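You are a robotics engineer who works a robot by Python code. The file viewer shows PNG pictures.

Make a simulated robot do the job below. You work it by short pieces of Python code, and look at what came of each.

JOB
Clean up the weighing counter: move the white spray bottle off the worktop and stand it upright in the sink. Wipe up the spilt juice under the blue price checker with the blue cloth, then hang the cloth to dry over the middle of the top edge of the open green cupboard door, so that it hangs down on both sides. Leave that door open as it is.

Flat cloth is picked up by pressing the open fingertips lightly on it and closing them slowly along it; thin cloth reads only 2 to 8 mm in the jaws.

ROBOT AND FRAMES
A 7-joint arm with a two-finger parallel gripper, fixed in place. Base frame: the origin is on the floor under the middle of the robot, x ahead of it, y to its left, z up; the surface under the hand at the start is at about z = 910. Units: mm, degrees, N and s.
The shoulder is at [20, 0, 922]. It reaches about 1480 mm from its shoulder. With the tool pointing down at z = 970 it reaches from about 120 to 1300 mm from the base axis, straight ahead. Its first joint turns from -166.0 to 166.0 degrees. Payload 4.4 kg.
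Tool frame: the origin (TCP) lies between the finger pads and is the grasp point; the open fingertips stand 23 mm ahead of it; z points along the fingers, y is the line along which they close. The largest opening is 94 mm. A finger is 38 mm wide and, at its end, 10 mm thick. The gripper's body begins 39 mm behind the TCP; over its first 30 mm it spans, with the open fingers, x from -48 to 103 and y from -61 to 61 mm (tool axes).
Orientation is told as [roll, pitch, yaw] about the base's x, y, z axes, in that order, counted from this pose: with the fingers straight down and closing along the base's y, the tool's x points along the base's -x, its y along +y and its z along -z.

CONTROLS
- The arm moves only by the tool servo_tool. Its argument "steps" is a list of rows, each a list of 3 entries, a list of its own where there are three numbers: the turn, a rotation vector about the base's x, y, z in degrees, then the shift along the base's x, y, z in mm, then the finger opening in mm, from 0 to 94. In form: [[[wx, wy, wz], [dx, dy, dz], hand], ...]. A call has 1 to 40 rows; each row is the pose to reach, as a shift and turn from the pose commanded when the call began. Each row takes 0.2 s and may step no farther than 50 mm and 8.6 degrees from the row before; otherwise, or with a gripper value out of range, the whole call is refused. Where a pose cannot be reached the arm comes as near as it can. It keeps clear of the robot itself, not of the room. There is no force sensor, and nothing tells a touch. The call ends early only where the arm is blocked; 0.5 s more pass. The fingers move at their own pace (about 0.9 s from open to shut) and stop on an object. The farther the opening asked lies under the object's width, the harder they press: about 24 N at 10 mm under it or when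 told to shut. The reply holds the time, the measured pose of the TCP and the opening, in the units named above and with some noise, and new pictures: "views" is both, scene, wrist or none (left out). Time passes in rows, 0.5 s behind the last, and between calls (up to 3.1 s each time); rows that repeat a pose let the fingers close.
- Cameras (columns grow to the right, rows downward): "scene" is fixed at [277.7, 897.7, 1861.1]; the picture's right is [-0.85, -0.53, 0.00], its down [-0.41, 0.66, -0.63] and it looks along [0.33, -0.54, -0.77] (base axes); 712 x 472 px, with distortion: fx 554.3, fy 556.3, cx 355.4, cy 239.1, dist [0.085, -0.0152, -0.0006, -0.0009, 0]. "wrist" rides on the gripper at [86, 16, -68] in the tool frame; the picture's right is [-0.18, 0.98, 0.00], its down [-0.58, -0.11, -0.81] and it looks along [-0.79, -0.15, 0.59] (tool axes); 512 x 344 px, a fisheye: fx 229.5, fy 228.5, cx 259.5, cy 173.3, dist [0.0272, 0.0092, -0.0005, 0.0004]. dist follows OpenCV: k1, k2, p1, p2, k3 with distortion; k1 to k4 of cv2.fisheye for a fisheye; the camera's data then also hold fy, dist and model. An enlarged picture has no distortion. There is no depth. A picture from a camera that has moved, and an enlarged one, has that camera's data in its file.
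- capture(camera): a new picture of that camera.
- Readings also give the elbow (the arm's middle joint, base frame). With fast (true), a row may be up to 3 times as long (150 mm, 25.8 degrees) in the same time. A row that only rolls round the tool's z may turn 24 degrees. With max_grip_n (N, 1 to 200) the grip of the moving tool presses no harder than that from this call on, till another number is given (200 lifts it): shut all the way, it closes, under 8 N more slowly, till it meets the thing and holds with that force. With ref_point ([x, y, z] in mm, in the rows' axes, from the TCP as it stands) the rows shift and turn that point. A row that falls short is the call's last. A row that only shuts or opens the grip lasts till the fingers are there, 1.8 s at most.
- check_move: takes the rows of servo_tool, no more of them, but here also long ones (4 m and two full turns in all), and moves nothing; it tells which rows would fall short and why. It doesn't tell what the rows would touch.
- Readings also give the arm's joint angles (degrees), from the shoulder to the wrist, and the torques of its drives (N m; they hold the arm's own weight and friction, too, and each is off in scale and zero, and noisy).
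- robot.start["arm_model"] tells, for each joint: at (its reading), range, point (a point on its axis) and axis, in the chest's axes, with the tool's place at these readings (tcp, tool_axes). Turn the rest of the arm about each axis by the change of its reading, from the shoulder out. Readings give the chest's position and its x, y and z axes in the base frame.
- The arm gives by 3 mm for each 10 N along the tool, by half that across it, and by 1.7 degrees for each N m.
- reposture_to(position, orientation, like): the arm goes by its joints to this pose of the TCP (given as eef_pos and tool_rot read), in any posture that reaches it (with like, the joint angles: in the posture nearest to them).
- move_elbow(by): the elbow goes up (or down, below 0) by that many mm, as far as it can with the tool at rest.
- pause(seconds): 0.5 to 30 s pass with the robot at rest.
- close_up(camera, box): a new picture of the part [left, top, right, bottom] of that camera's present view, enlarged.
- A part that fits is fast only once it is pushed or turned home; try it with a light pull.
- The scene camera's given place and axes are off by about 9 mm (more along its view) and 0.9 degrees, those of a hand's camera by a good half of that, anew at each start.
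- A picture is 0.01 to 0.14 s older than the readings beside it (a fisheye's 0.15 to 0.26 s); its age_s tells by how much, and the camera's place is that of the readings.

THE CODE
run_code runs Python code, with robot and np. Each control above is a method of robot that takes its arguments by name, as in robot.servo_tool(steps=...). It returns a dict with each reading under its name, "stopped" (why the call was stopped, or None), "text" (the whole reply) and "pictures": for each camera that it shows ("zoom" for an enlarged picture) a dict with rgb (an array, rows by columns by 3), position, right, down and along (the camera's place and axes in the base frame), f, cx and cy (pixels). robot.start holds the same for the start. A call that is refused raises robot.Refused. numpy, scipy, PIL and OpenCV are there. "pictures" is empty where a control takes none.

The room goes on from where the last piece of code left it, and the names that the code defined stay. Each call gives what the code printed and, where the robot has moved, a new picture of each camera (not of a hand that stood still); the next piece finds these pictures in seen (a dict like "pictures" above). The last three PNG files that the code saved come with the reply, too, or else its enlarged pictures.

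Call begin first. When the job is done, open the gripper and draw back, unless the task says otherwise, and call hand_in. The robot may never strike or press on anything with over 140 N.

Request:
begin()

```text
The code runs in /workdir/runs/start0.
t: 0.0
eef_pos: [733.0, 269.1, 1268.1]
tool_rot: [-0.1, -0.1, 0.1]
width: 94.2
joint angles: [-20.6, 3.5, 10.4, 92.7, 0.0, 73.4, 20.7]
joint torques: [1.72, -41.2, -38.52, -27.27, 0.0, 0.32, 0.29]
elbow: [161.2, 52.9, 1575.4]
chest position: [0.5, -0.0, 923.2]
chest axes: [[1.0, 0.0, 0.0], [0.0, 1.0, 0.0], [0.0, 0.0, 1.0]]
at 0 s; pictures: scene, wrist
```

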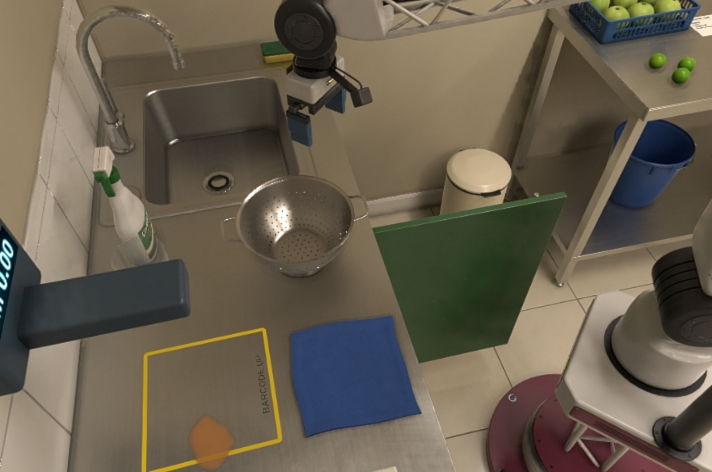

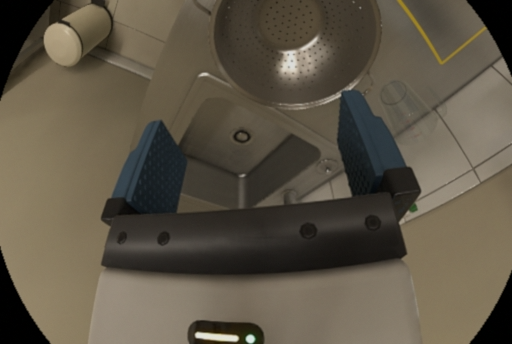

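```python
print(robot.start.keys())
for k,v in robot.start.items():
    if k not in('pictures',): print(k, v)
for c,p in robot.start['pictures'].items():
    print(c,{k:(v if k!='rgb' else v.shape) for k,v in p.items()})
from PIL import Image
r=robot.close_up(camera='scene',box=[0,100,240,340]); Image.fromarray(r['pictures']['zoom']['rgb']).save('a.png')
print({k:(v if k!='rgb' else v.shape) for k,v in r['pictures']['zoom'].items()})
r=robot.close_up(camera='scene',box=[0,240,356,472]); Image.fromarray(r['pictures']['zoom']['rgb']).save('b.png')
r=robot.close_up(camera='scene',box=[280,140,620,472]); Image.fromarray(r['pictures']['zoom']['rgb']).save('c.png')
```

```text
dict_keys(['stopped', 'text', 't', 'eef_pos', 'tool_rot', 'width', 'joint angles', 'joint torques', 'elbow', 'chest position', 'chest axes', 'pictures', 'arm_model'])
stopped None
text t: 0.0
eef_pos: [733.0, 269.1, 1268.1]
tool_rot: [-0.1, -0.1, 0.1]
width: 94.2
joint angles: [-20.6, 3.5, 10.4, 92.7, 0.0, 73.4, 20.7]
joint torques: [1.72, -41.2, -38.52, -27.27, 0.0, 0.32, 0.29]
elbow: [161.2, 52.9, 1575.4]
chest position: [0.5, -0.0, 923.2]
chest axes: [[1.0, 0.0, 0.0], [0.0, 1.0, 0.0], [0.0, 0.0, 1.0]]
t 0.0
eef_pos [733.0, 269.1, 1268.1]
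tool_rot [-0.1, -0.1, 0.1]
width 94.2
joint angles [-20.6, 3.5, 10.4, 92.7, 0.0, 73.4, 20.7]
joint torques [1.72, -41.2, -38.52, -27.27, 0.0, 0.32, 0.29]
elbow [161.2, 52.9, 1575.4]
chest position [0.5, -0.0, 923.2]
chest axes [[1.0, 0.0, 0.0], [0.0, 1.0, 0.0], [0.0, 0.0, 1.0]]
arm_model {'at': [-20.65, 3.46, 10.45, 92.66, 0.0, 73.4, 20.66], 'range': [[-164.0, 164.0], [-84.0, 118.0], [-26.0, 95.0], [2.0, 147.0], [-164.0, 164.0], [-115.0, 115.0], [-172.0, 172.0]], 'point': [[20.0, 0.0, -221.9], [20.0, 0.0, 0.0], [39.1, 7.2, 337.4], [159.5, 52.6, 653.7], [351.7, 125.0, 643.7], [732.3, 268.4, 522.8], [732.3, 268.4, 452.8]], 'axis': [[0.0, 0.0, -1.0], [-0.3526, 0.9358, 0.0], [-0.3526, 0.9358, 0.0], [-0.3526, 0.9358, 0.0], [0.8969, 0.338, -0.285], [-0.3527, 0.9358, 0.0], [0.0006, 0.0002, -1.0]], 'slides': [False, False, False, False, False, False, False], 'tcp': [732.4, 268.5, 345.8], 'tool_axes': [[-1.0, 0.0002, -0.0006], [0.0002, 1.0, 0.0002], [0.0006, 0.0002, -1.0]]}
scene {'position': array([ 277.7,  897.7, 1861.1]), 'right': array([-0.8506, -0.5258,  0.    ]), 'down': array([-0.4064,  0.6575, -0.6345]), 'along': array([ 0.3336, -0.5397, -0.773 ]), 'f': 554.3, 'cx': 355.4, 'cy': 239.1, 'fy': 556.3, 'dist': array([ 0.085 , -0.0152, -0.0006, -0.0009,  0.    ]), 'model': 'radial', 'age_s': 0.07, 'rgb': (472, 712, 3)}
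wrist {'position': array([ 645.8,  284.5, 1337.4]), 'right': array([1.841e-01, 9.829e-01, 5.000e-04]), 'down': array([ 0.5803, -0.1092,  0.8071]), 'along': array([ 0.7933, -0.1483, -0.5905]), 'f': 229.5, 'cx': 259.5, 'cy': 173.3, 'fy': 228.5, 'dist': array([ 0.0272,  0.0092, -0.0005,  0.0004]), 'model': 'fisheye', 'age_s': 0.194, 'rgb': (344, 512, 3)}
{'position': array([ 277.7,  897.7, 1861.1]), 'right': array([-0.8506, -0.5258,  0.    ]), 'down': array([-0.4064,  0.6575, -0.6345]), 'along': array([ 0.3336, -0.5397, -0.773 ]), 'f': 1109.0, 'cx': 706.2, 'cy': 274.6, 'age_s': 0.07, 'rgb': (475, 712, 3)}
at 0 s; pictures: a.png, b.png, c.png
```

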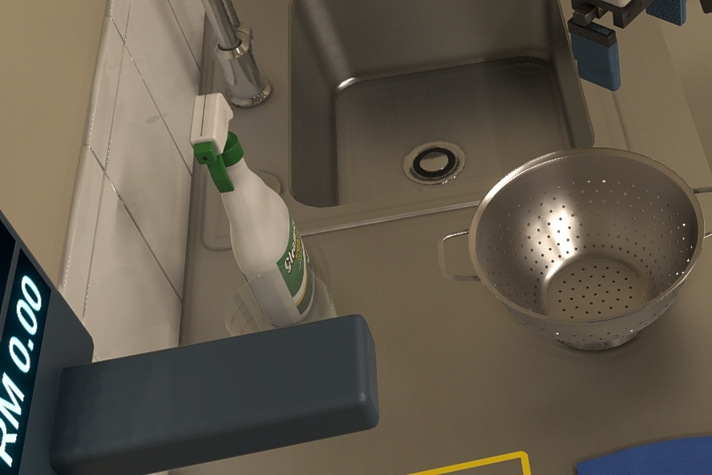

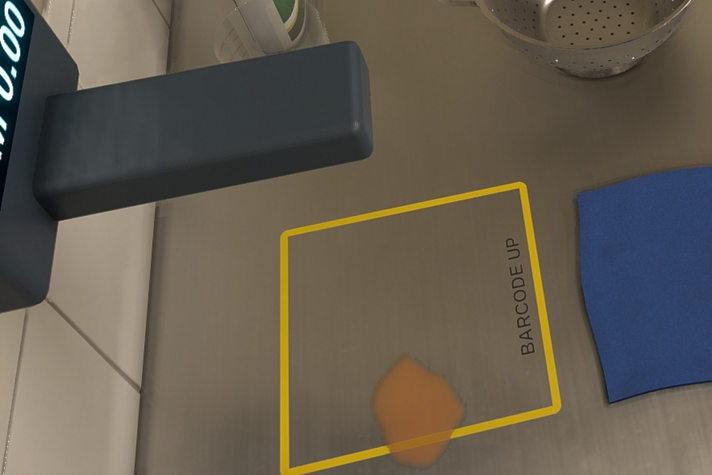

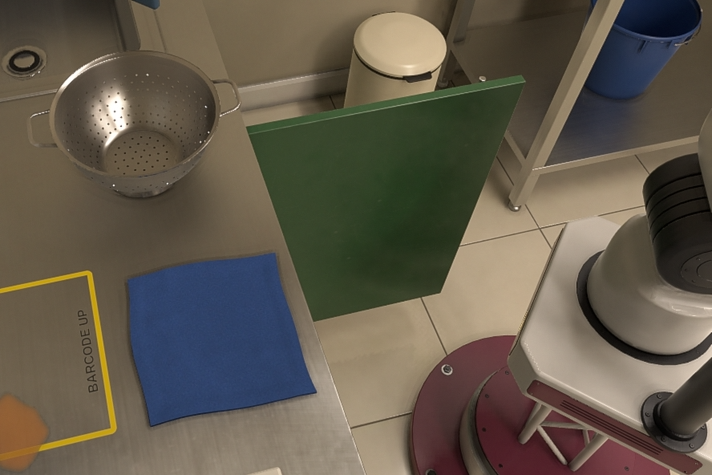

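```python
import cv2
from scipy.spatial.transform import Rotation as Rot
np.set_printoptions(precision=1,suppress=True)
def ray(p,u,v):
    f=p['f'];fy=p.get('fy',f)
    K=np.array([[f,0,p['cx']],[0,fy,p['cy']],[0,0,1.]])
    pt=np.array([[[u,v]]],float)
    m=p.get('model')
    if m=='fisheye':
        xd,yd=(u-p['cx'])/f,(v-p['cy'])/fy
        td=np.hypot(xd,yd);k=p['dist'];t=td
        for _ in range(20): t=td/(1+k[0]*t**2+k[1]*t**4+k[2]*t**6+k[3]*t**8)
        s=np.sin(t)/max(td,1e-9)
        d=xd*s*p['right']+yd*s*p['down']+np.cos(t)*p['along']
        return d/np.linalg.norm(d)
    elif m=='radial':
        x,y=cv2.undistortPoints(pt,K,np.array(p['dist']))[0,0]
    else: x,y=(u-p['cx'])/f,(v-p['cy'])/fy
    d=x*p['right']+y*p['down']+p['along'];return d/np.linalg.norm(d)
def onz(p,u,v,z=910):
    d=ray(p,u,v);o=np.array(p['position']);return o+d*(z-o[2])/d[2]
def proj(p,P):
    d=np.array(P,float)-p['position'];x,y,z=d@p['right'],d@p['down'],d@p['along']
    f=p['f'];fy=p.get('fy',f);m=p.get('model')
    if m=='fisheye':
        r=np.hypot(x,y);t=np.arctan2(r,z);k=p['dist'];td=t*(1+k[0]*t**2+k[1]*t**4+k[2]*t**6+k[3]*t**8)
        return np.array([p['cx']+f*td*x/r,p['cy']+fy*td*y/r])
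    x/=z;y/=z
    if m=='radial':
        k1,k2,p1,p2,k3=p['dist'];r2=x*x+y*y;s=1+k1*r2+k2*r2*r2+k3*r2**3
        x,y=x*s+2*p1*x*y+p2*(r2+2*x*x),y*s+p1*(r2+2*y*y)+2*p2*x*y
    return np.array([p['cx']+f*x,p['cy']+fy*y])
def tri(obs):
    A=np.zeros((3,3));b=np.zeros(3)
    L=[]
    for p,u,v in obs:
        d=ray(p,u,v);M=np.eye(3)-np.outer(d,d);A+=M;b+=M@p['position'];L.append((M,p['position']))
    X=np.linalg.solve(A,b);return X,[round(float(np.linalg.norm(M@(X-o))),1) for M,o in L]
S0=robot.start['pictures']['scene'];W0=robot.start['pictures']['wrist']
for n,uv in dict(cl1=(290,333),cl2=(393,316),cl3=(421,413),cl4=(306,436),spill=(211,441),y1=(145,354),y2=(265,329),y3=(280,440),y4=(143,471),edge1=(372,230),edge2=(455,470),wall1=(97,200),wall2=(70,470),sink1=(146,92),sink2=(277,78),sink3=(300,180),sink4=(145,205),bottle=(142,255),col=(300,260),tap=(120,148)).items():
    print(n,onz(S0,*uv))
print('drain',tri([(S0,218,182),(W0,241,135)]))
print('y2',tri([(S0,265,329),(W0,398,0)]))
print('y1',tri([(S0,145,354),(W0,442,63)]))
print('col',tri([(S0,302,248),(W0,291,22)]))
print(onz(W0,442,63),onz(W0,393,95))
for z in (800,850,880): print(z,onz(S0,374,230,z),onz(S0,566,195,z))
r=robot.close_up(camera='wrist',box=[330,40,512,220]); Image.fromarray(r['pictures']['zoom']['rgb']).save('a.png')
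r=robot.close_up(camera='scene',box=[70,135,200,290]); Image.fromarray(r['pictures']['zoom']['rgb']).save('b.png')
```

```text
cl1 [672.5 500.6 910. ]
cl2 [520.7 362.1 910. ]
cl3 [383.4 507.7 910. ]
cl4 [532.  646.3 910. ]
spill [664.3 736.  910. ]
y1 [877.3 676.9 910. ]
y2 [719.3 518.9 910. ]
y3 [565.8 674.7 910. ]
y4 [726.  827.9 910. ]
edge1 [670.3 191.6 910. ]
edge2 [293.2 562.4 910. ]
wall1 [1256.8  448.5  910. ]
wall2 [827.1 885.4 910. ]
sink1 [1457.9   91.8  910. ]
sink2 [1194. -156.  910.]
sink3 [899.6 147.1 910. ]
sink4 [1154.   402.6  910. ]
bottle [1053.7  511.4  910. ]
col [759.  345.6 910. ]
tap [1346.4  293.7  910. ]
drain (array([1263.9,   93.7,  671.3]), [3.5, 3.5])
y2 (array([732.3, 518.7, 906.9]), [10.8, 10.8])
y1 (array([885.4, 673.9, 897. ]), [0.1, 0.1])
col (array([776.3, 316.7, 910.1]), [1.8, 1.8])
[878.2 662.4 910. ] [967.5 547.2 910. ]
800 [711.4 107.3 800. ] [ 344.9 -259.3  800. ]
850 [691.  144.5 850. ] [ 341.8 -204.8  850. ]
880 [678.7 166.9 880. ] [ 339.9 -172.1  880. ]
at 0 s; pictures: a.png, b.png
```

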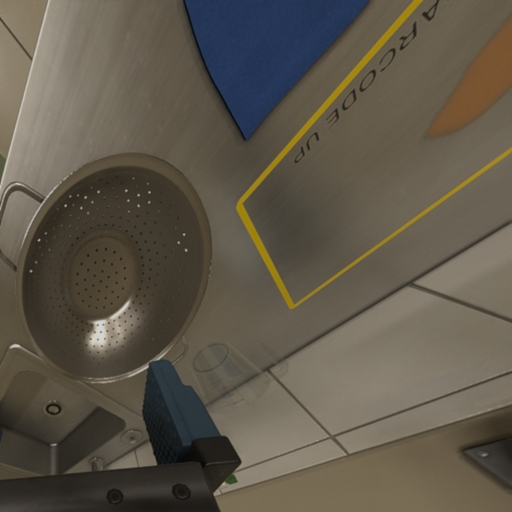

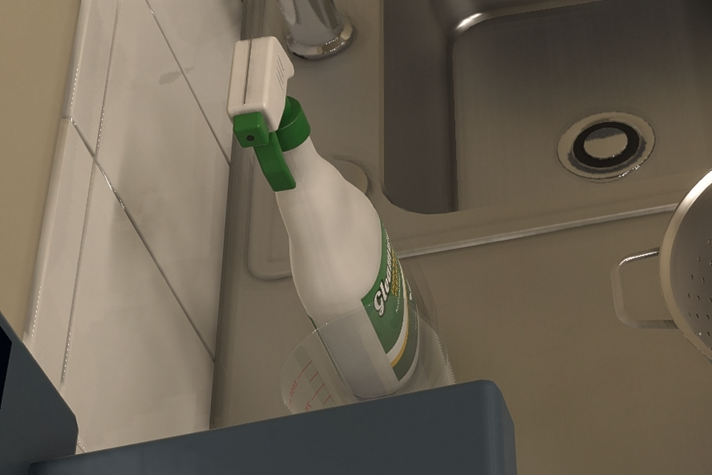

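```python
R0=np.diag([-1.,1,-1])
def rpy2R(r): return Rot.from_euler('xyz',r,degrees=True).as_matrix()@R0
def R2rpy(R): return Rot.from_matrix(R@R0).as_euler('xyz',degrees=True)
TH=np.radians(-44.5)
UA=np.array([np.cos(TH),np.sin(TH),0]);UB=np.array([-np.sin(TH),np.cos(TH),0]);UZ=np.array([0,0,1.])
def C(a,b,z): return a*UA+b*UB+z*UZ
def ab(P): P=np.array(P);return np.array([P@UA,P@UB,P[2]])
st=dict(p=np.array(robot.start['eef_pos']),R=rpy2R(robot.start['tool_rot']),w=94,last=robot.start)
def sync(r=None):
    r=r or st['last'];st['p']=np.array(r['eef_pos']);st['R']=rpy2R(r['tool_rot'])
def rows_for(way,step=35,ang=6):
    rows=[];p0,Rs=st['p'],st['R'];p,R,w=p0,Rs,st['w']
    for (P,Rn,wn) in way:
        P=p if P is None else np.array(P,float);Rn=R if Rn is None else Rn;wn=w if wn is None else wn
        rv=Rot.from_matrix(Rn@R.T).as_rotvec()
        n=max(1,int(np.ceil(max(np.linalg.norm(P-p)/step,np.degrees(np.linalg.norm(rv))/ang))))
        for i in range(1,n+1):
            t=i/n;rows.append((p+(P-p)*t,Rot.from_rotvec(rv*t).as_matrix()@R,w+(wn-w)*t))
        p,R,w=P,Rn,wn
    return rows
def rel(rows):
    return [[[float(x) for x in Rot.from_matrix(R@st['R'].T).as_rotvec(degrees=True)],[float(x) for x in (p-st['p'])],float(w)] for p,R,w in rows]
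def show(r):
    print('t',r['t'],'pos',r['eef_pos'],'ab',ab(r['eef_pos']),'rot',r['tool_rot'],'w',r['width'],'q',r['joint angles'],'tq',r['joint torques'],'elb',r['elbow'],'STOP' if r['stopped'] else '',r['stopped'] or '')
def run(rows,quiet=False,**kw):
    for i in range(0,len(rows),40):
        ch=rows[i:i+40]
        r=robot.servo_tool(steps=rel(ch),**kw);st['last']=r
        st['p'],st['R'],st['w']=ch[-1]
        if r['stopped']:
            print(r['text']);sync(r);raise RuntimeError('stopped')
    if not quiet: show(r)
    return r
def go(P=None,R=None,w=None,step=35,ang=6,quiet=False,**kw): return run(rows_for([(P,R,w)],step,ang),quiet,**kw)
def path(way,step=35,ang=6,quiet=False,**kw): return run(rows_for(way,step,ang),quiet,**kw)
def chk(way):
    rows=rows_for(way,150,25)
    r=robot.check_move(steps=rel(rows[:40]));print(r['text']);return r
def cap(c): return robot.capture(camera=c)['pictures'][c]
def zoom(c,box,name=None):
    p=robot.close_up(camera=c,box=box)['pictures']['zoom']
    if name: Image.fromarray(p['rgb']).save(name)
    return p
for z in (1200,1300,1350,1400): print(z,[ab(onz(S0,u,v,z)) for u,v in [(183,260),(187,305),(25,288),(20,335)]])
go(C(330,640,1400),rpy2R([0,0,45.5]))
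W1=cap('wrist');S1=cap('scene')
```

```text
1200 [array([ 117.9,  963.7, 1200. ]), array([  36.7,  961.9, 1200. ]), array([ 120.1, 1176.4, 1200. ]), array([  42.7, 1173.1, 1200. ])]
1300 [array([  34.9,  944.2, 1300. ]), array([ -34.1,  942.7, 1300. ]), array([  36.7, 1124.7, 1300. ]), array([ -29. , 1121.9, 1300. ])]
1350 [array([  -6.7,  934.5, 1350. ]), array([ -69.5,  933.1, 1350. ]), array([  -5. , 1098.9, 1350. ]), array([ -64.8, 1096.3, 1350. ])]
1400 [array([ -48.2,  924.7, 1400. ]), array([-104.9,  923.5, 1400. ]), array([ -46.7, 1073.1, 1400. ]), array([-100.6, 1070.8, 1400. ])]
t 2.1 pos [682.7, 223.8, 1400.5] ab [ 330.1  638.1 1400.5] rot [0.1, 0.0, 45.4] w 94.2 q [-18.6, -1.1, 6.6, 90.4, 0.1, 84.2, -26.8] tq [1.19, -34.72, -34.17, -27.07, -0.3, 0.56, 0.21] elb [87.3, 23.7, 1592.4]
at 2 s; pictures: scene, wrist
```

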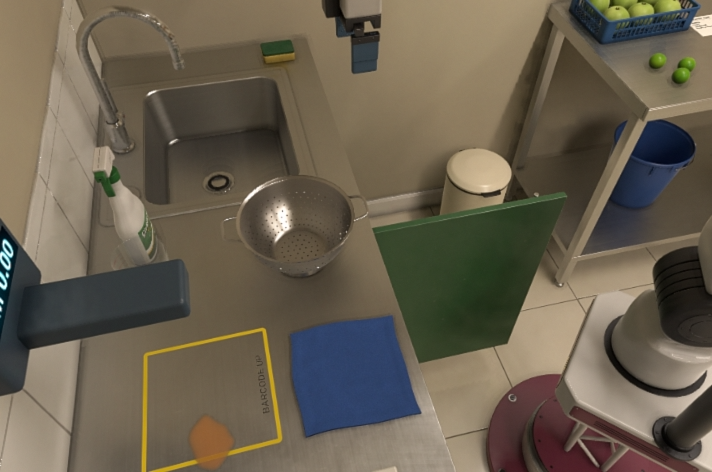

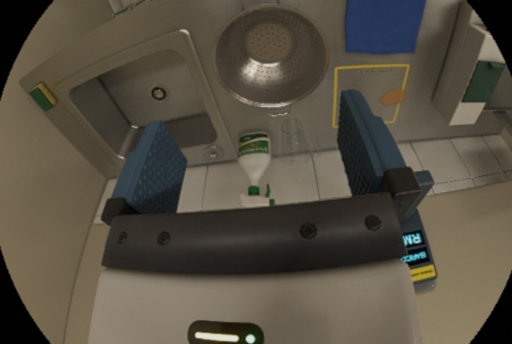

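```python
def Rtool(yaw,tilt=0,spin=0):
    # yaw: heading of camera in base; tilt: fingers lean toward the heading
    return Rot.from_euler('z',yaw,degrees=True).as_matrix()@Rot.from_euler('y',-tilt,degrees=True).as_matrix()@R0@Rot.from_euler('z',spin,degrees=True).as_matrix()
Z1=zoom('wrist',[190,110,330,230],'a.png')
go(C(150,660,1380),Rtool(45.5,25))
W2=cap('wrist');S2=cap('scene')
Image.fromarray(W2['rgb']).resize((1280,860),Image.LANCZOS).save('b.png')
```

```text
t 3.8 pos [570.2, 362.6, 1381.2] ab [ 152.5  658.3 1381.2] rot [0.2, -24.9, 45.4] w 94.2 q [-31.8, -12.3, 10.0, 101.4, 7.1, 57.0, -16.4] tq [0.75, -25.4, -30.69, -26.93, 0.1, -0.07, 0.39] elb [-9.2, -18.4, 1591.0]
at 4 s; pictures: scene, wrist, a.png, b.png
```

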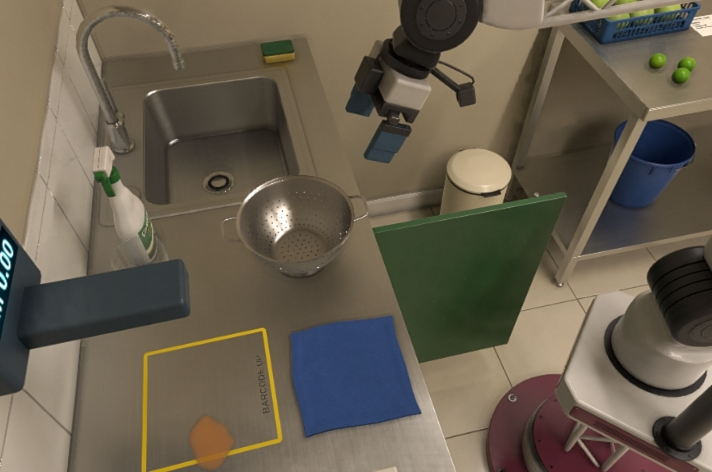

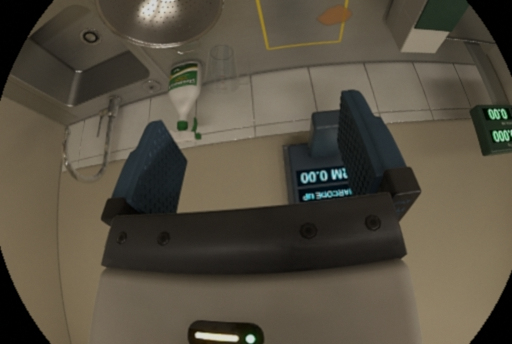

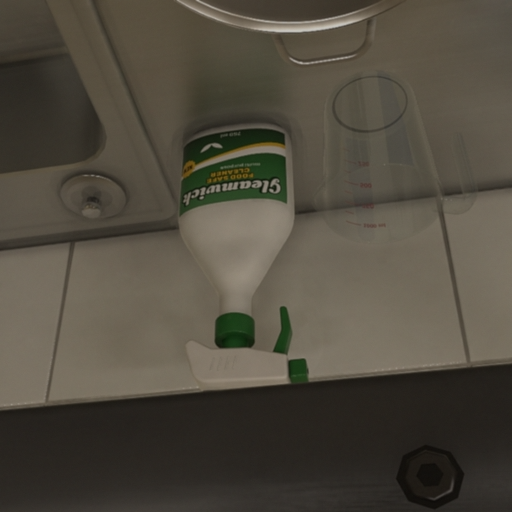

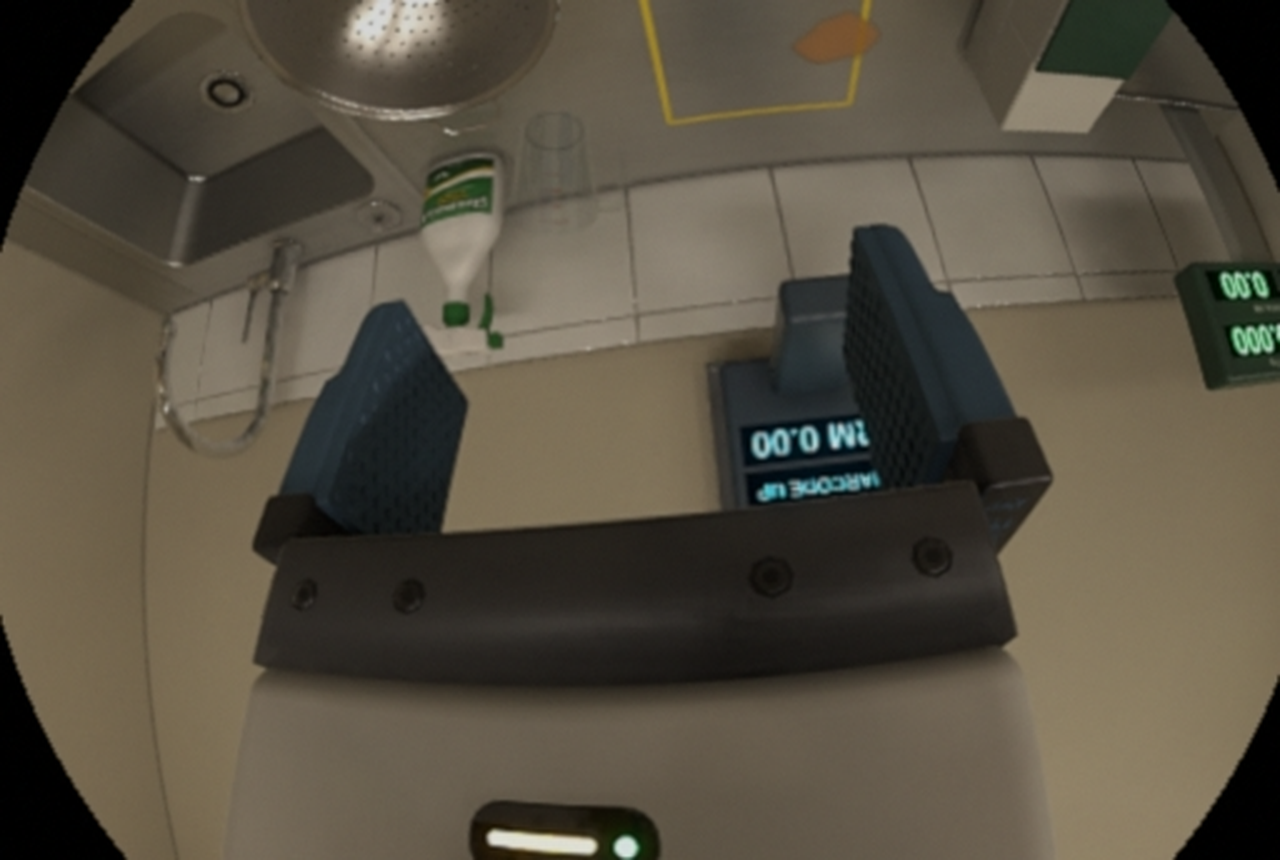

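```python
Z2=zoom('wrist',[150,40,260,150],'a.png')
Z2b=zoom('wrist',[260,90,380,210],'b.png')
ZS=zoom('scene',[70,135,200,290],'c.png')
for z in (Z1,Z2,Z2b,ZS): print({k:(v if k!='rgb' else v.shape) for k,v in z.items()})
```

```text
{'position': array([ 611.3,  173.2, 1468.5]), 'right': array([-0.6,  0.8,  0. ]), 'down': array([0.5, 0.3, 0.8]), 'along': array([ 0.7,  0.5, -0.6]), 'f': 795.2, 'cx': 253.9, 'cy': 268.6, 'age_s': 0.201, 'rgb': (512, 512, 3)}
{'position': array([ 484.2,  297.8, 1408. ]), 'right': array([-0.6,  0.8,  0.1]), 'down': array([0.2, 0.1, 1. ]), 'along': array([ 0.8,  0.6, -0.2]), 'f': 845.6, 'cx': 499.7, 'cy': 598.4, 'age_s': 0.2, 'rgb': (512, 512, 3)}
{'position': array([ 484.2,  297.8, 1408. ]), 'right': array([-0.6,  0.8,  0.1]), 'down': array([0.2, 0.1, 1. ]), 'along': array([ 0.8,  0.6, -0.2]), 'f': 854.8, 'cx': -2.1, 'cy': 358.4, 'age_s': 0.2, 'rgb': (512, 512, 3)}
{'position': array([ 277.7,  897.7, 1861.1]), 'right': array([-0.9, -0.5,  0. ]), 'down': array([-0.4,  0.7, -0.6]), 'along': array([ 0.3, -0.5, -0.8]), 'f': 1719.9, 'cx': 1027.8, 'cy': 318.4, 'age_s': 0.043, 'rgb': (475, 712, 3)}
at 4 s; pictures: a.png, b.png, c.png
```

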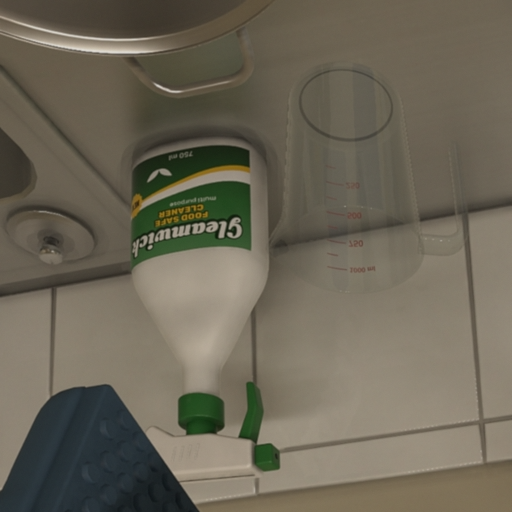

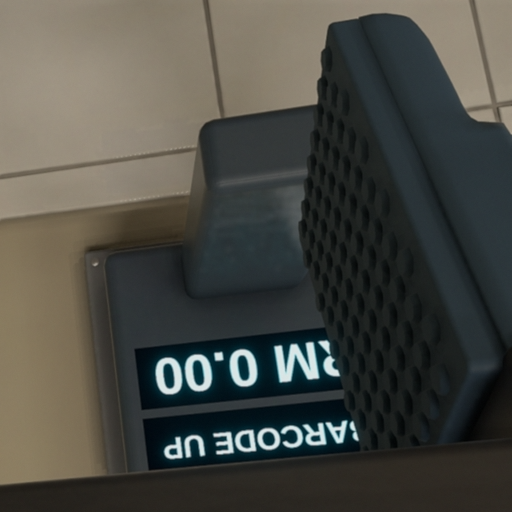

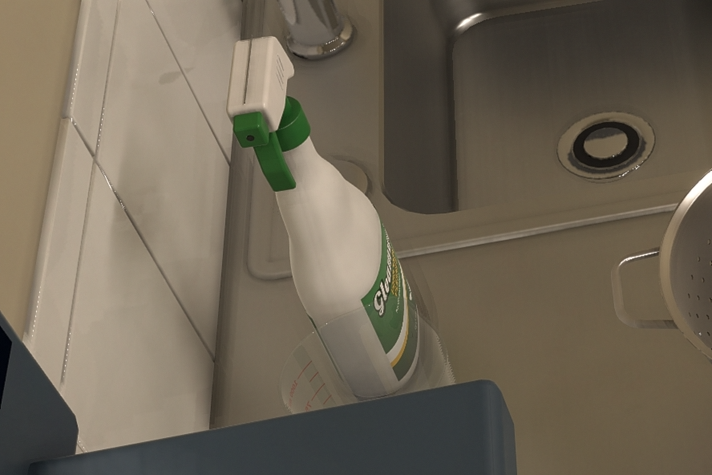

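```python
def T(name,obs):
    X,e=tri(obs);print(name,ab(X),e);return X
T('nozzle',[(Z1,306,371),(Z2,275,458),(ZS,250,137)])
T('nozzle w',[(Z1,306,371),(Z2,275,458)])
T('trigger tip',[(Z1,283,308),(Z2,251,383),(ZS,285,189)])
T('collar',[(Z1,235,329),(Z2,201,412),(ZS,286,124)])
T('collar w',[(Z1,235,329),(Z2,201,412)])
T('tail',[(Z1,189,343),(Z2,151,429)])
T('jug base',[(Z1,369,103),(Z2,346,104)])
T('750',[(Z1,230,133),(Z2,180,155)])
T('plug',[(Z1,91,210),(Z2,51,254)])
T('checker top corner',[(Z2b,208,182),(S0,178,261)])
T('checker bot corner',[(Z2b,203,123),(S0,187,274)])
T('checker root top',[(Z2b,190,294),(S0,25,288)])
T('y1',[(S0,145,354),(W0,442,63),(W1,334,127),(W2,268,49)])
T('y1 w',[(W0,442,63),(W1,334,127),(W2,268,49)])
T('drain',[(W0,241,135),(W1,158,94),(W2,90,37)])
T('drain',[(S0,218,182),(W0,241,135),(W1,158,94),(W2,90,37)])
for n,uv in dict(s1=(181,35),s2=(214,143),s3=(72,83),scale=(431,100),cl=(346,52),cl2=(414,53),y2=(336,67),y3=(408,65)).items(): print(n,ab(onz(W1,*uv)))
for n,uv in dict(cl1=(290,333),cl2=(393,316),cl3=(421,413),cl4=(306,436),spill=(211,441),y1=(145,354),y2=(265,329),y3=(280,440),y4=(143,471),edge1=(372,230),edge2=(455,470),wall1=(97,200),wall2=(70,470),sink1=(146,92),sink2=(277,78),sink3=(300,180),sink4=(145,205),bottle=(142,255),col=(300,260),tap=(120,148)).items():
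    print(n,ab(onz(S0,*uv)))
```

```text
nozzle [ 375.  1104.4 1162.4] [2.6, 5.8, 7.7]
nozzle w [ 376.2 1100.8 1167.5] [2.1, 2.1]
trigger tip [ 392.6 1105.3 1100.2] [2.1, 5.3, 7.1]
collar [ 431.2 1100.1 1119.3] [3.3, 5.7, 8.2]
collar w [ 433.5 1100.2 1122.9] [2.2, 2.2]
tail [ 471.8 1097.5 1132.6] [1.4, 1.4]
jug base [ 302.7 1078.6  901.7] [2.9, 2.9]
750 [ 435.4 1074.1  921. ] [3.0, 3.0]
plug [ 602.7 1152.2  924. ] [2.3, 2.3]
checker top corner [  84.6  963.  1242.9] [2.0, 2.0]
checker bot corner [  83.2  958.1 1213.1] [2.5, 2.5]
checker root top [  83.6 1153.2 1248.2] [2.9, 2.9]
y1 [ 159.6 1101.5  900.1] [2.1, 2.5, 1.4, 5.5]
y1 w [ 161.7 1091.4  910.5] [2.8, 1.7, 4.4]
drain [783.5 934.4 742.4] [10.4, 5.7, 7.9]
drain [805.5 949.4 710.1] [10.8, 11.5, 6.2, 10.4]
s1 [538.6 698.7 910. ]
s2 [ 581.2 1093.1  910. ]
s3 [956.2 706.  910. ]
scale [-183.9  999.8  910. ]
cl [137.8 820.  910. ]
cl2 [-67.5 826.8 910. ]
y2 [164.5 863.6 910. ]
y3 [-56.  866.1 910. ]
cl1 [128.8 828.4 910. ]
cl2 [117.6 623.3 910. ]
cl3 [-82.4 630.8 910. ]
cl4 [-73.5 833.9 910. ]
spill [-42.1 990.5 910. ]
y1 [ 151.3 1097.7  910. ]
y2 [149.3 874.2 910. ]
y3 [-69.3 877.8 910. ]
y4 [ -62.5 1099.4  910. ]
edge1 [343.8 606.4 910. ]
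edge2 [-185.1  606.6  910. ]
wall1 [ 582.1 1200.9  910. ]
wall2 [ -30.6 1211.2  910. ]
sink1 [ 975.5 1087.3  910. ]
sink2 [961.  725.6 910. ]
sink3 [538.6 735.5 910. ]
sink4 [ 540.9 1096.   910. ]
bottle [ 393.1 1103.3  910. ]
col [299.1 778.5 910. ]
tap [ 754.4 1153.2  910. ]
at 4 s; pictures: none, as the robot has not moved
```

```python
views=[W1]
go(C(50,640,1280),Rtool(60,-5))
W3=cap('wrist');views.append(W3)
zoom('wrist',[280,0,500,220],'a.png')
```

```text
t 5.5 pos [482.4, 421.2, 1279.6] ab [  48.8  638.5 1279.6] rot [0.0, 5.1, 59.9] w 94.2 q [-42.7, -7.5, 11.8, 102.7, -1.6, 77.9, -16.9] tq [1.78, -28.1, -33.39, -26.75, -0.09, 0.53, 0.2] elb [40.9, 19.3, 1589.4]
at 5 s; pictures: scene, wrist, a.png
```

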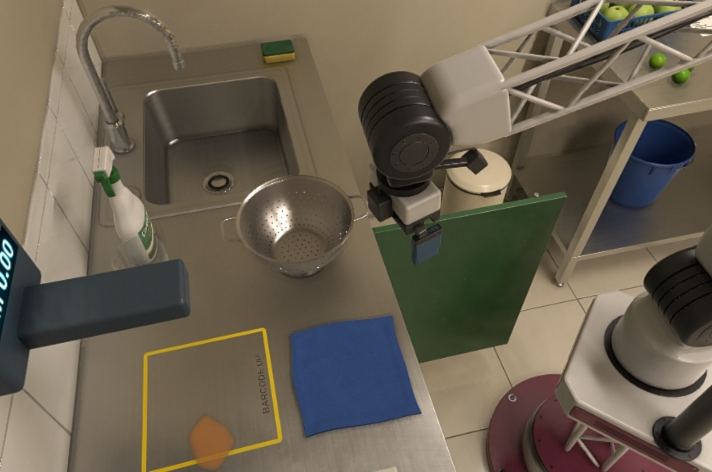

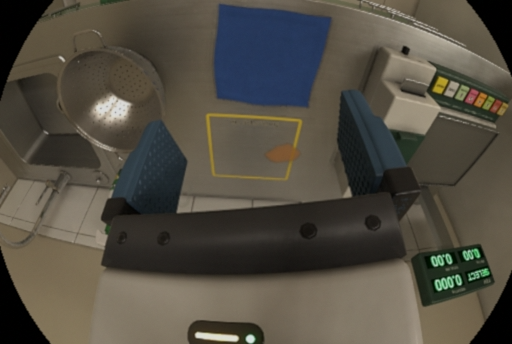

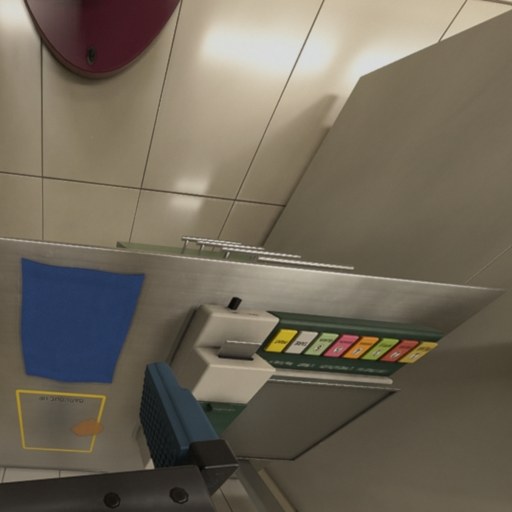

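```python
def zoom_at(c,Ps,name=None,m=8):
    p=cap(c);uv=np.array([proj(p,P) for P in Ps]);H,Wd=p['rgb'].shape[:2]
    lo=uv.min(0)-m;hi=uv.max(0)+m
    box=[int(max(0,lo[0])),int(max(0,lo[1])),int(min(Wd,hi[0])),int(min(H,hi[1]))]
    return zoom(c,box,name)
SQ=[C(a,b,910) for a in(-70,160) for b in (865,1100)]
cal=[]
def grab():
    robot.pause(seconds=0.5)
    z=zoom_at('wrist',SQ);cal.append(z);return z
grab()
for P,R in [(C(50,720,1130),Rtool(45,0)),(C(300,850,1300),Rtool(120,-10)),(C(250,640,1300),Rtool(70,0)),(C(-100,700,1300),Rtool(15,-10)),(C(40,800,1330),Rtool(45,-20))]:
    if P is not None:
        cur=st['p']
        path([(np.array([*cur[:2],max(cur[2],P[2],1250)]),None,None),(np.array([*P[:2],max(cur[2],P[2],1250)]),R,None),(P,R,None)])
    grab()
Image.fromarray(np.vstack([np.hstack([cv2.resize(z['rgb'],(400,400)) for z in cal[i:i+3]]) for i in (0,3)])).save('a.png')
```

```text
t 8.2 pos [538.7, 477.6, 1130.9] ab [  49.5  718.2 1130.9] rot [0.2, 0.0, 44.9] w 94.2 q [-42.7, -1.1, 17.7, 102.7, 0.1, 60.7, -2.3] tq [1.15, -38.74, -38.12, -24.71, 0.01, 0.39, 0.4] elb [120.1, 89.9, 1570.7]  
t 12.9 pos [808.6, 395.3, 1301.6] ab [ 299.7  848.7 1301.6] rot [0.1, 10.1, 119.7] w 94.2 q [-28.7, 14.0, 9.1, 77.5, -10.3, 79.4, -89.3] tq [0.77, -53.17, -43.12, -26.54, -0.37, 0.47, 0.19] elb [247.5, 123.6, 1541.4]  
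t 16.0 pos [626.8, 279.2, 1299.8] ab [ 251.4  638.5 1299.8] rot [0.0, 0.1, 70.0] w 94.2 q [-24.8, -6.0, 12.8, 98.0, -0.1, 75.3, -45.3] tq [1.54, -33.15, -33.17, -24.9, -0.09, 0.42, -0.01] elb [67.5, 21.6, 1588.5]  
t 19.2 pos [418.5, 570.5, 1299.9] ab [-101.4  700.2 1299.9] rot [-0.1, 9.8, 14.8] w 94.2 q [-53.5, -1.5, 12.4, 93.6, 6.0, 83.3, 37.5] tq [1.49, -36.74, -37.35, -26.07, 0.23, 0.62, 0.09] elb [80.2, 83.2, 1578.1]  
t 21.8 pos [588.7, 542.9, 1329.6] ab [  39.4  799.8 1329.6] rot [-0.1, 20.1, 45.0] w 94.2 q [-43.8, 10.6, 9.5, 79.9, -0.4, 100.1, -1.2] tq [1.13, -49.41, -42.42, -25.56, -0.06, 0.82, 0.26] elb [181.1, 153.2, 1555.5]
at 22 s; pictures: scene, wrist, a.png
```

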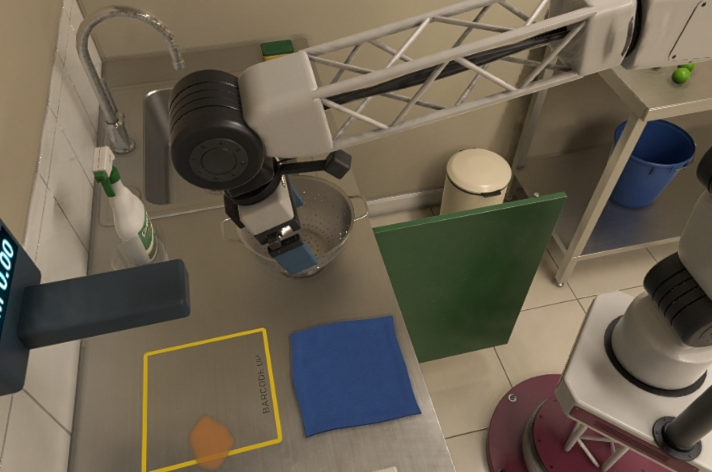

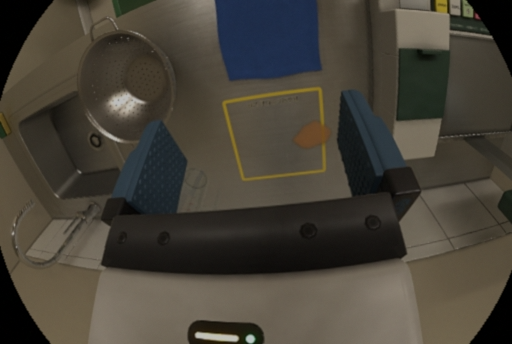

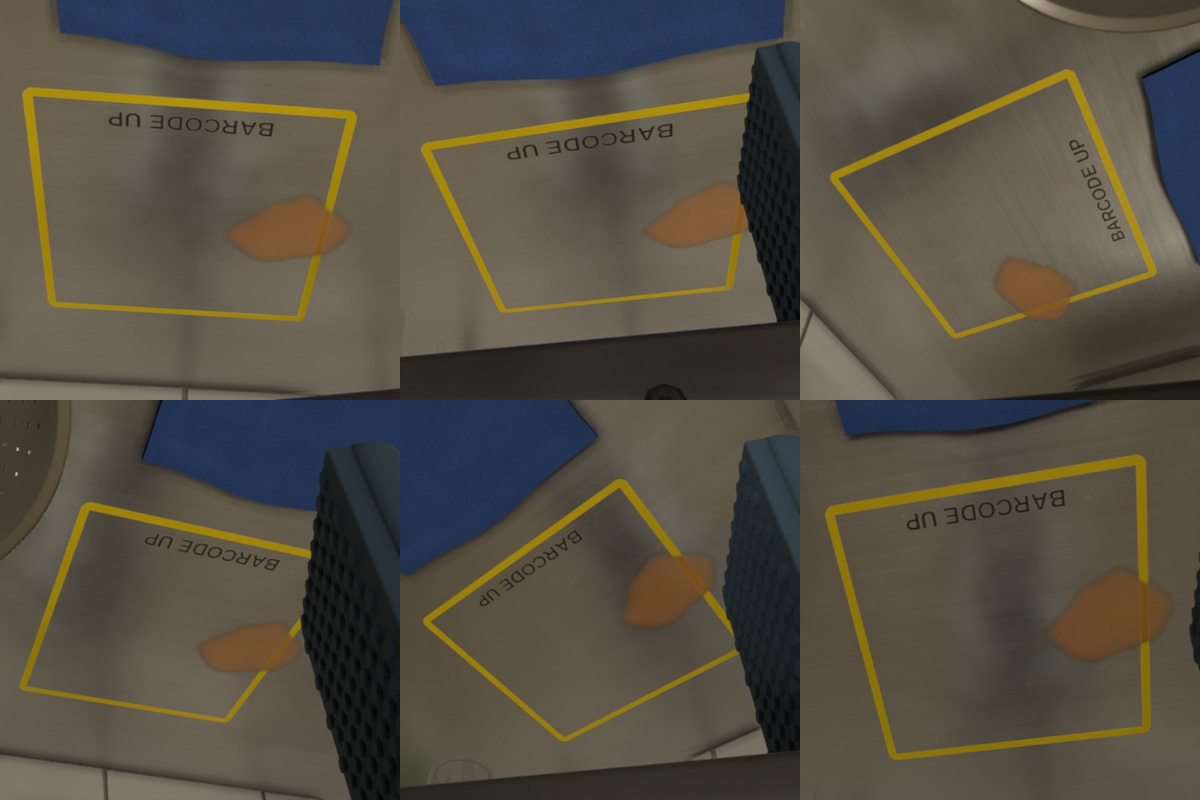

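```python
from scipy.optimize import least_squares
def fix(p,x):
    M=np.array([p['right'],p['down'],p['along']]).T
    u,_,vt=np.linalg.svd(M);M=u@vt
    M2=M@Rot.from_rotvec(x[:3],degrees=True).as_matrix()
    q=dict(p);q['position']=np.array(p['position'])+M@x[3:6];q['right'],q['down'],q['along']=M2.T
    return q
def ymask(p):
    h=cv2.cvtColor(p['rgb'],cv2.COLOR_RGB2HSV)
    return (h[...,0]>=20)&(h[...,0]<=32)&(h[...,1]>170)&(h[...,2]>90)
ZSq=zoom('scene',[130,315,300,472])
rng=np.random.default_rng(0)
def pts(p):
    v,u=np.nonzero(ymask(p));i=rng.choice(len(u),min(500,len(u)),replace=False);return np.c_[(u[i]-p['cx'])/p['f'],(v[i]-p['cy'])/p['f'],np.ones(len(i))]
D=[pts(p) for p in cal];DS=pts(ZSq)
corr=[[(Z1,306,371,0),(Z2,275,458,0),(ZS,250,137,1)],[(Z1,283,308,0),(Z2,251,383,0),(ZS,285,189,1)],[(Z1,230,133,0),(Z2,180,155,0)],[(Z1,91,210,0),(Z2,51,254,0)],[(Z1,369,103,0),(Z2,346,104,0)],
 [(S0,218,182,1),(W1,158,94,0),(W2,90,37,0),(W0,241,135,0)]]
def res(x):
    out=[]
    a0,b0,sa,sb,an,z=x[12:18]
    for p,d,xx in [(p,d,x[:6]) for p,d in zip(cal,D)]+[(ZSq,DS,x[6:12])]:
        q=fix(p,xx);r=d@np.array([q['right'],q['down'],q['along']]);P=q['position']+r*((z-q['position'][2])/r[:,2])[:,None]
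        A=P@UA-a0;B=P@UB-b0;c,s=np.cos(np.radians(an)),np.sin(np.radians(an));A,B=c*A+s*B,-s*A+c*B
        e1=np.abs(A)-sa/2;e2=np.abs(B)-sb/2
        out.append(np.where(np.abs(e1)<np.abs(e2),e1,e2)/8)
    for cs in corr[:-1]:
        X,e=tri([(fix(p,x[6:12] if s else x[:6]),u,v) for p,u,v,s in cs])
        for p,u,v,s in cs:
            q=fix(p,x[6:12] if s else x[:6]);d=ray(q,u,v);out.append(np.cross(d,X-q['position'])/1.5)
    out+= [x[:3]/0.4,x[3:6]/3,x[6:9]/0.7,x[9:12]/7]
    return np.concatenate(out)
x0=np.r_[np.zeros(12),45,985,220,220,0,910]
sol=least_squares(res,x0,loss='soft_l1');np.set_printoptions(precision=2);print(sol.x,np.std(sol.fun[:3500])*8,[round(np.std(sol.fun[i*500:i*500+500])*8,2) for i in range(7)])
XW,XS=sol.x[:6],sol.x[6:12]
for cs in corr: T('p',[(fix(p,XS if s else XW),u,v) for p,u,v,s in cs])
```

```text
[  0.34   0.22   0.06   2.56   4.64  -4.06   0.55   0.17   0.1    2.81
  -0.22 -10.12  48.75 982.94 224.21 223.99  -0.33 910.29] 1.8531617147332402 [np.float64(1.89), np.float64(1.85), np.float64(1.71), np.float64(1.72), np.float64(1.86), np.float64(1.98), np.float64(1.87)]
p [ 370.6  1096.97 1170.88] [1.4, 1.5, 0.2]
p [ 387.63 1096.89 1109.76] [1.1, 1.1, 0.8]
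p [ 429.45 1071.05  923.13] [2.2, 2.2]
p [ 596.44 1149.61  925.3 ] [1.6, 1.6]
p [ 296.63 1075.34  904.01] [2.0, 2.0]
p [783.65 937.32 736.95] [0.9, 3.8, 5.5, 7.6]
at 22 s; pictures: 047_zoom.png
```

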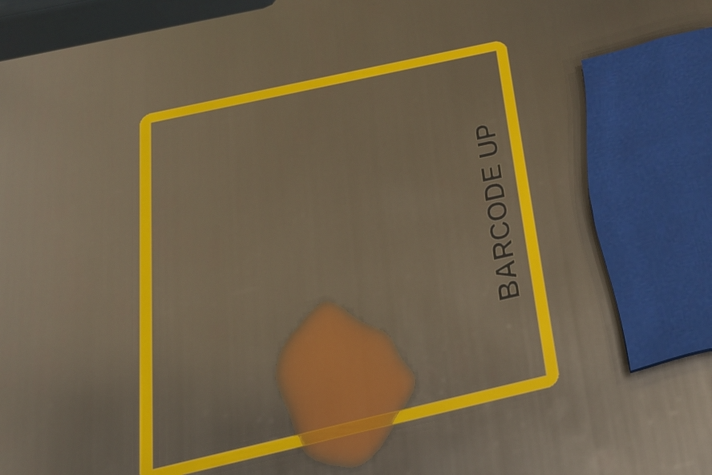

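```python
_cap,_zoom=cap,zoom
def cap(c): return fix(_cap(c),XW if c=='wrist' else XS)
def zoom(c,box,name=None): return fix(_zoom(c,box,name),XW if c=='wrist' else XS)
S0f=fix(S0,XS)
np.set_printoptions(precision=1)
path([(C(100,760,1350),Rtool(30,-10),None),(C(560,790,1330),Rtool(10,-15),None)])
robot.pause(seconds=0.5)
W4=cap('wrist');Z4=zoom('wrist',[130,20,370,220],'a.png')
```

```text
t 26.4 pos [954.9, 171.9, 1327.1] ab [ 560.6  791.9 1327.1] rot [0.0, 15.2, 9.8] w 94.2 q [-10.5, 26.1, 6.3, 61.0, 0.2, 101.9, 0.5] tq [0.67, -63.06, -46.98, -27.48, 0.0, 0.78, 0.2] elb [385.5, 65.3, 1485.0]
at 27 s; pictures: scene, wrist, a.png
```

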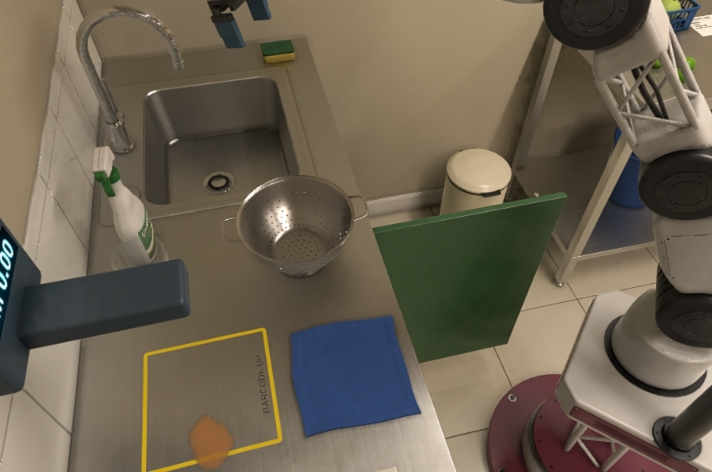

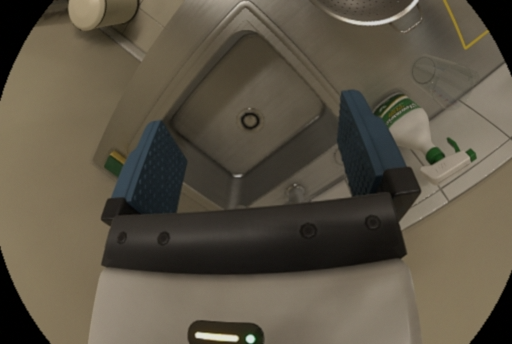

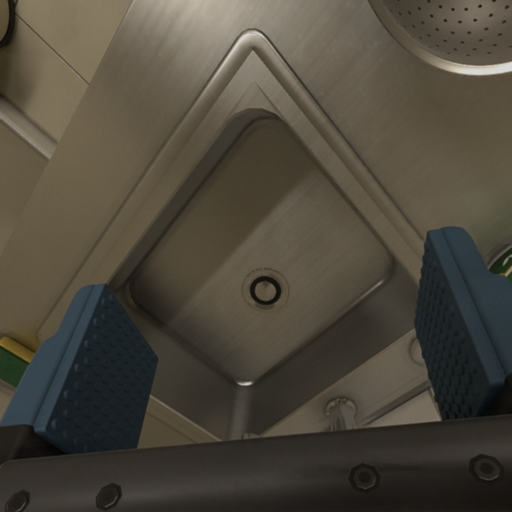

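```python
ZD=zoom('scene',[130,60,330,220],'a.png')
W1f,W2f,W0f,W3f=[fix(p,XW) for p in (W1,W2,W0,W3)]
Xd=T('drain',[(Z4,265,290),(S0f,218.5,182)])
for n,uv in dict(c1=(265,116),c2=(392,272),c3=(245,384),c4=(130,293)).items(): print(n,ab(onz(Z4,*uv,Xd[2])))
for n,uv in dict(r1=(255,108),r2=(418,290),r4=(110,290),tap=(340,408)).items(): print(n,ab(onz(Z4,*uv,910)))
T('spout',[(S0f,179,67),(W2f,67,130)])
T('spout top',[(S0f,122,10),(W2f,88,179)])
T('col rim',[(S0f,223,229),(W1f,279,116)])
print(ab(onz(S0f,179,67,1150)),ab(onz(S0f,179,67,1100)))
Rg=Rtool(-44.5)
chk([(C(427,1097,1300),Rg,None),(C(427,1097,1150),Rg,None),(C(427,1097,1210),Rg,None),(C(650,900,1210),Rg,None),(C(650,900,960),Rg,None)])
```

```text
drain [781.9 934.6 738.6] [1.6, 1.6]
c1 [576.9 743.1 738.6]
c2 [ 585.8 1074.   738.6]
c3 [ 988.8 1061.7  738.6]
c4 [978.9 748.6 738.6]
r1 [561.8 732.1 910. ]
r2 [ 555.5 1040.9  910. ]
r4 [878.  725.3 910. ]
tap [ 784.2 1141.   910. ]
spout [ 775.9  953.8 1119.8] [1.4, 1.4]
spout top [ 741.6 1030.9 1270.9] [7.6, 7.6]
col rim [ 329.2  913.  1033.7] [0.5, 0.5]
[ 724.5  949.1 1150. ] [ 805.4  957.1 1100. ]
every row is in reach
at 27 s; pictures: scene, wrist, a.png
```

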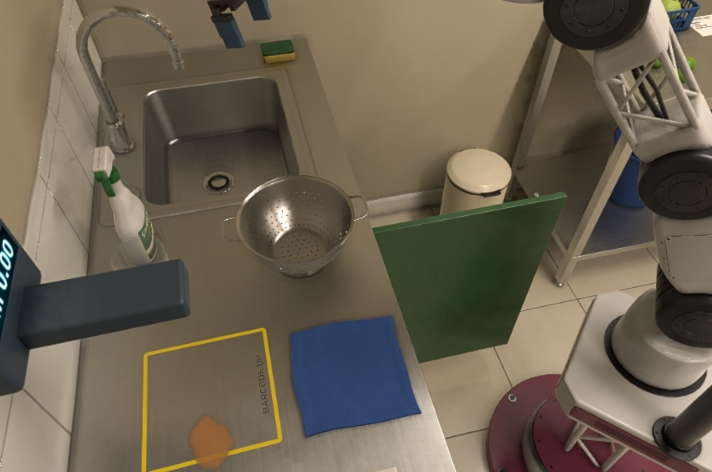

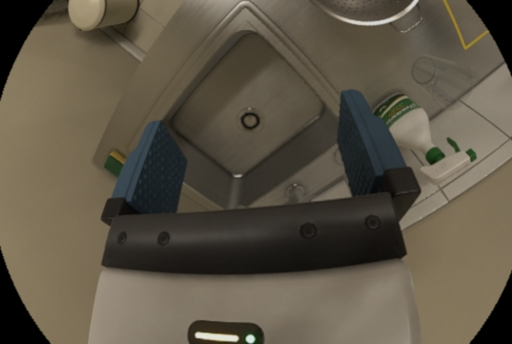

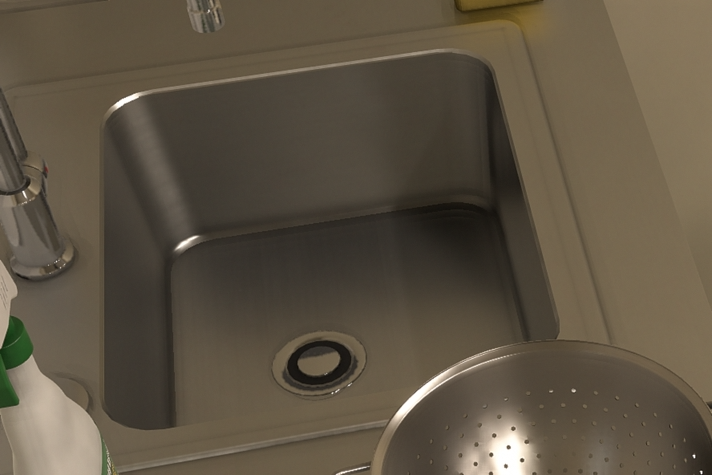

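```python
path([(C(430,900,1330),Rg,None),(C(400,1040,1300),Rg,None)])
robot.pause(seconds=0.5)
Z5=zoom_at('wrist',[C(a,b,z) for a in (360,480) for b in (1050,1140) for z in (1100,1180)],'a.png')
ZS5=zoom('scene',[40,0,240,220],'b.png')
```

```text
t 30.4 pos [1013.2, 460.3, 1300.3] ab [ 400.  1038.5 1300.3] rot [0.0, 0.1, -44.6] w 94.2 q [-24.9, 38.6, 3.5, 45.7, 0.1, 92.3, 69.5] tq [1.39, -71.78, -49.36, -26.1, 0.13, 0.33, 0.19] elb [451.9, 198.4, 1405.1]
at 31 s; pictures: scene, wrist, a.png, b.png
```

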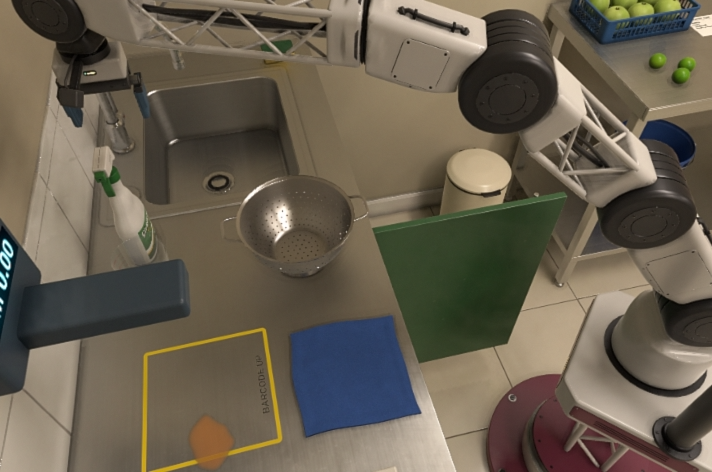

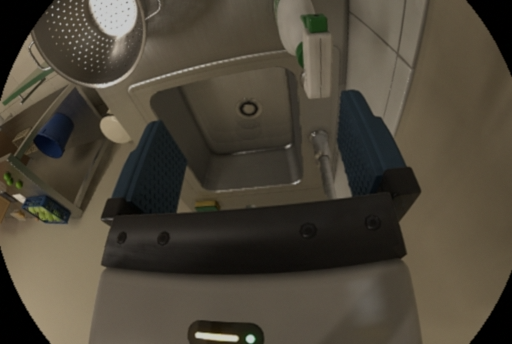

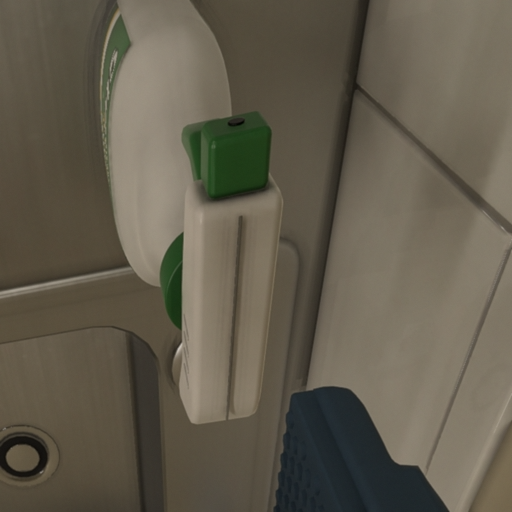

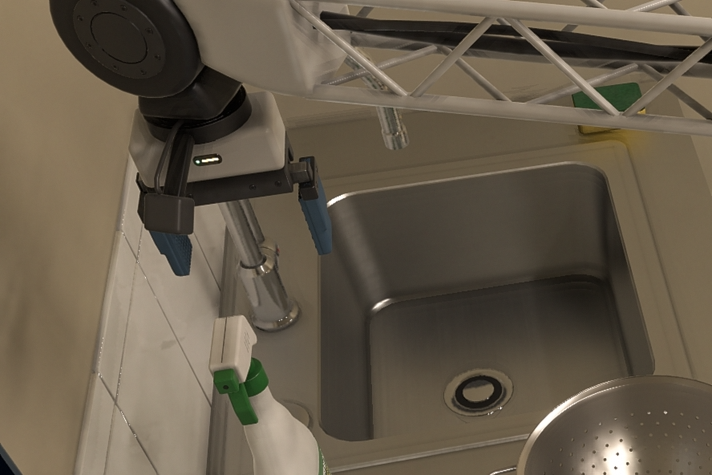

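```python
ZSf=fix(ZS,XS);Z1f=fix(Z1,XW);Z2f=fix(Z2,XW)
T('nozzle',[(Z5,236,121),(ZSf,250,137),(Z1f,306,371)])
X1=T('seam front',[(Z5,241,216),(ZSf,244,103)])
X2=T('seam back',[(Z5,228,410),(ZSf,250,41)])
T('collar',[(Z1f,235,329),(ZSf,286,124)])
for uv in [(196,205),(282,195),(192,420),(257,412)]: print(ab(onz(Z5,*uv,X1[2]-3)))
```

```text
nozzle [ 371.8 1096.3 1170.1] [1.0, 0.9, 0.4]
seam front [ 391.  1097.  1179.7] [1.0, 1.0]
seam back [ 456.3 1097.9 1172.7] [1.7, 1.7]
collar [ 427.5 1091.9 1127.5] [0.1, 0.1]
[ 387.3 1084.3 1176.7]
[ 389.2 1107.4 1176.7]
[ 455.8 1082.9 1176.7]
[ 456.8 1105.9 1176.7]
at 31 s; pictures: none, as the robot has not moved
```

```python
path([(C(428,1096,1260),Rg,66),(C(428,1096,1210),Rg,66)],step=20)
go(C(428,1096,1164),step=12)
zoom('scene',[40,60,200,240],'a.png');
```

```text
t 32.6 pos [1073.4, 480.1, 1210.7] ab [ 429.1 1094.8 1210.7] rot [0.0, 0.1, -44.6] w 66.3 q [-24.5, 46.1, 3.7, 40.2, 0.1, 90.1, 69.1] tq [0.78, -79.81, -53.15, -26.61, -0.01, 0.19, 0.13] elb [504.4, 218.4, 1334.9]  
t 33.9 pos [1073.3, 480.5, 1164.6] ab [ 428.7 1095.  1164.6] rot [0.0, 0.2, -44.6] w 66.3 q [-24.5, 47.1, 0.9, 46.6, 0.1, 85.5, 69.1] tq [2.11, -79.62, -54.08, -26.8, -0.07, 0.51, 0.13] elb [503.3, 223.0, 1345.2]
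at 34 s; pictures: scene, wrist, a.png
```

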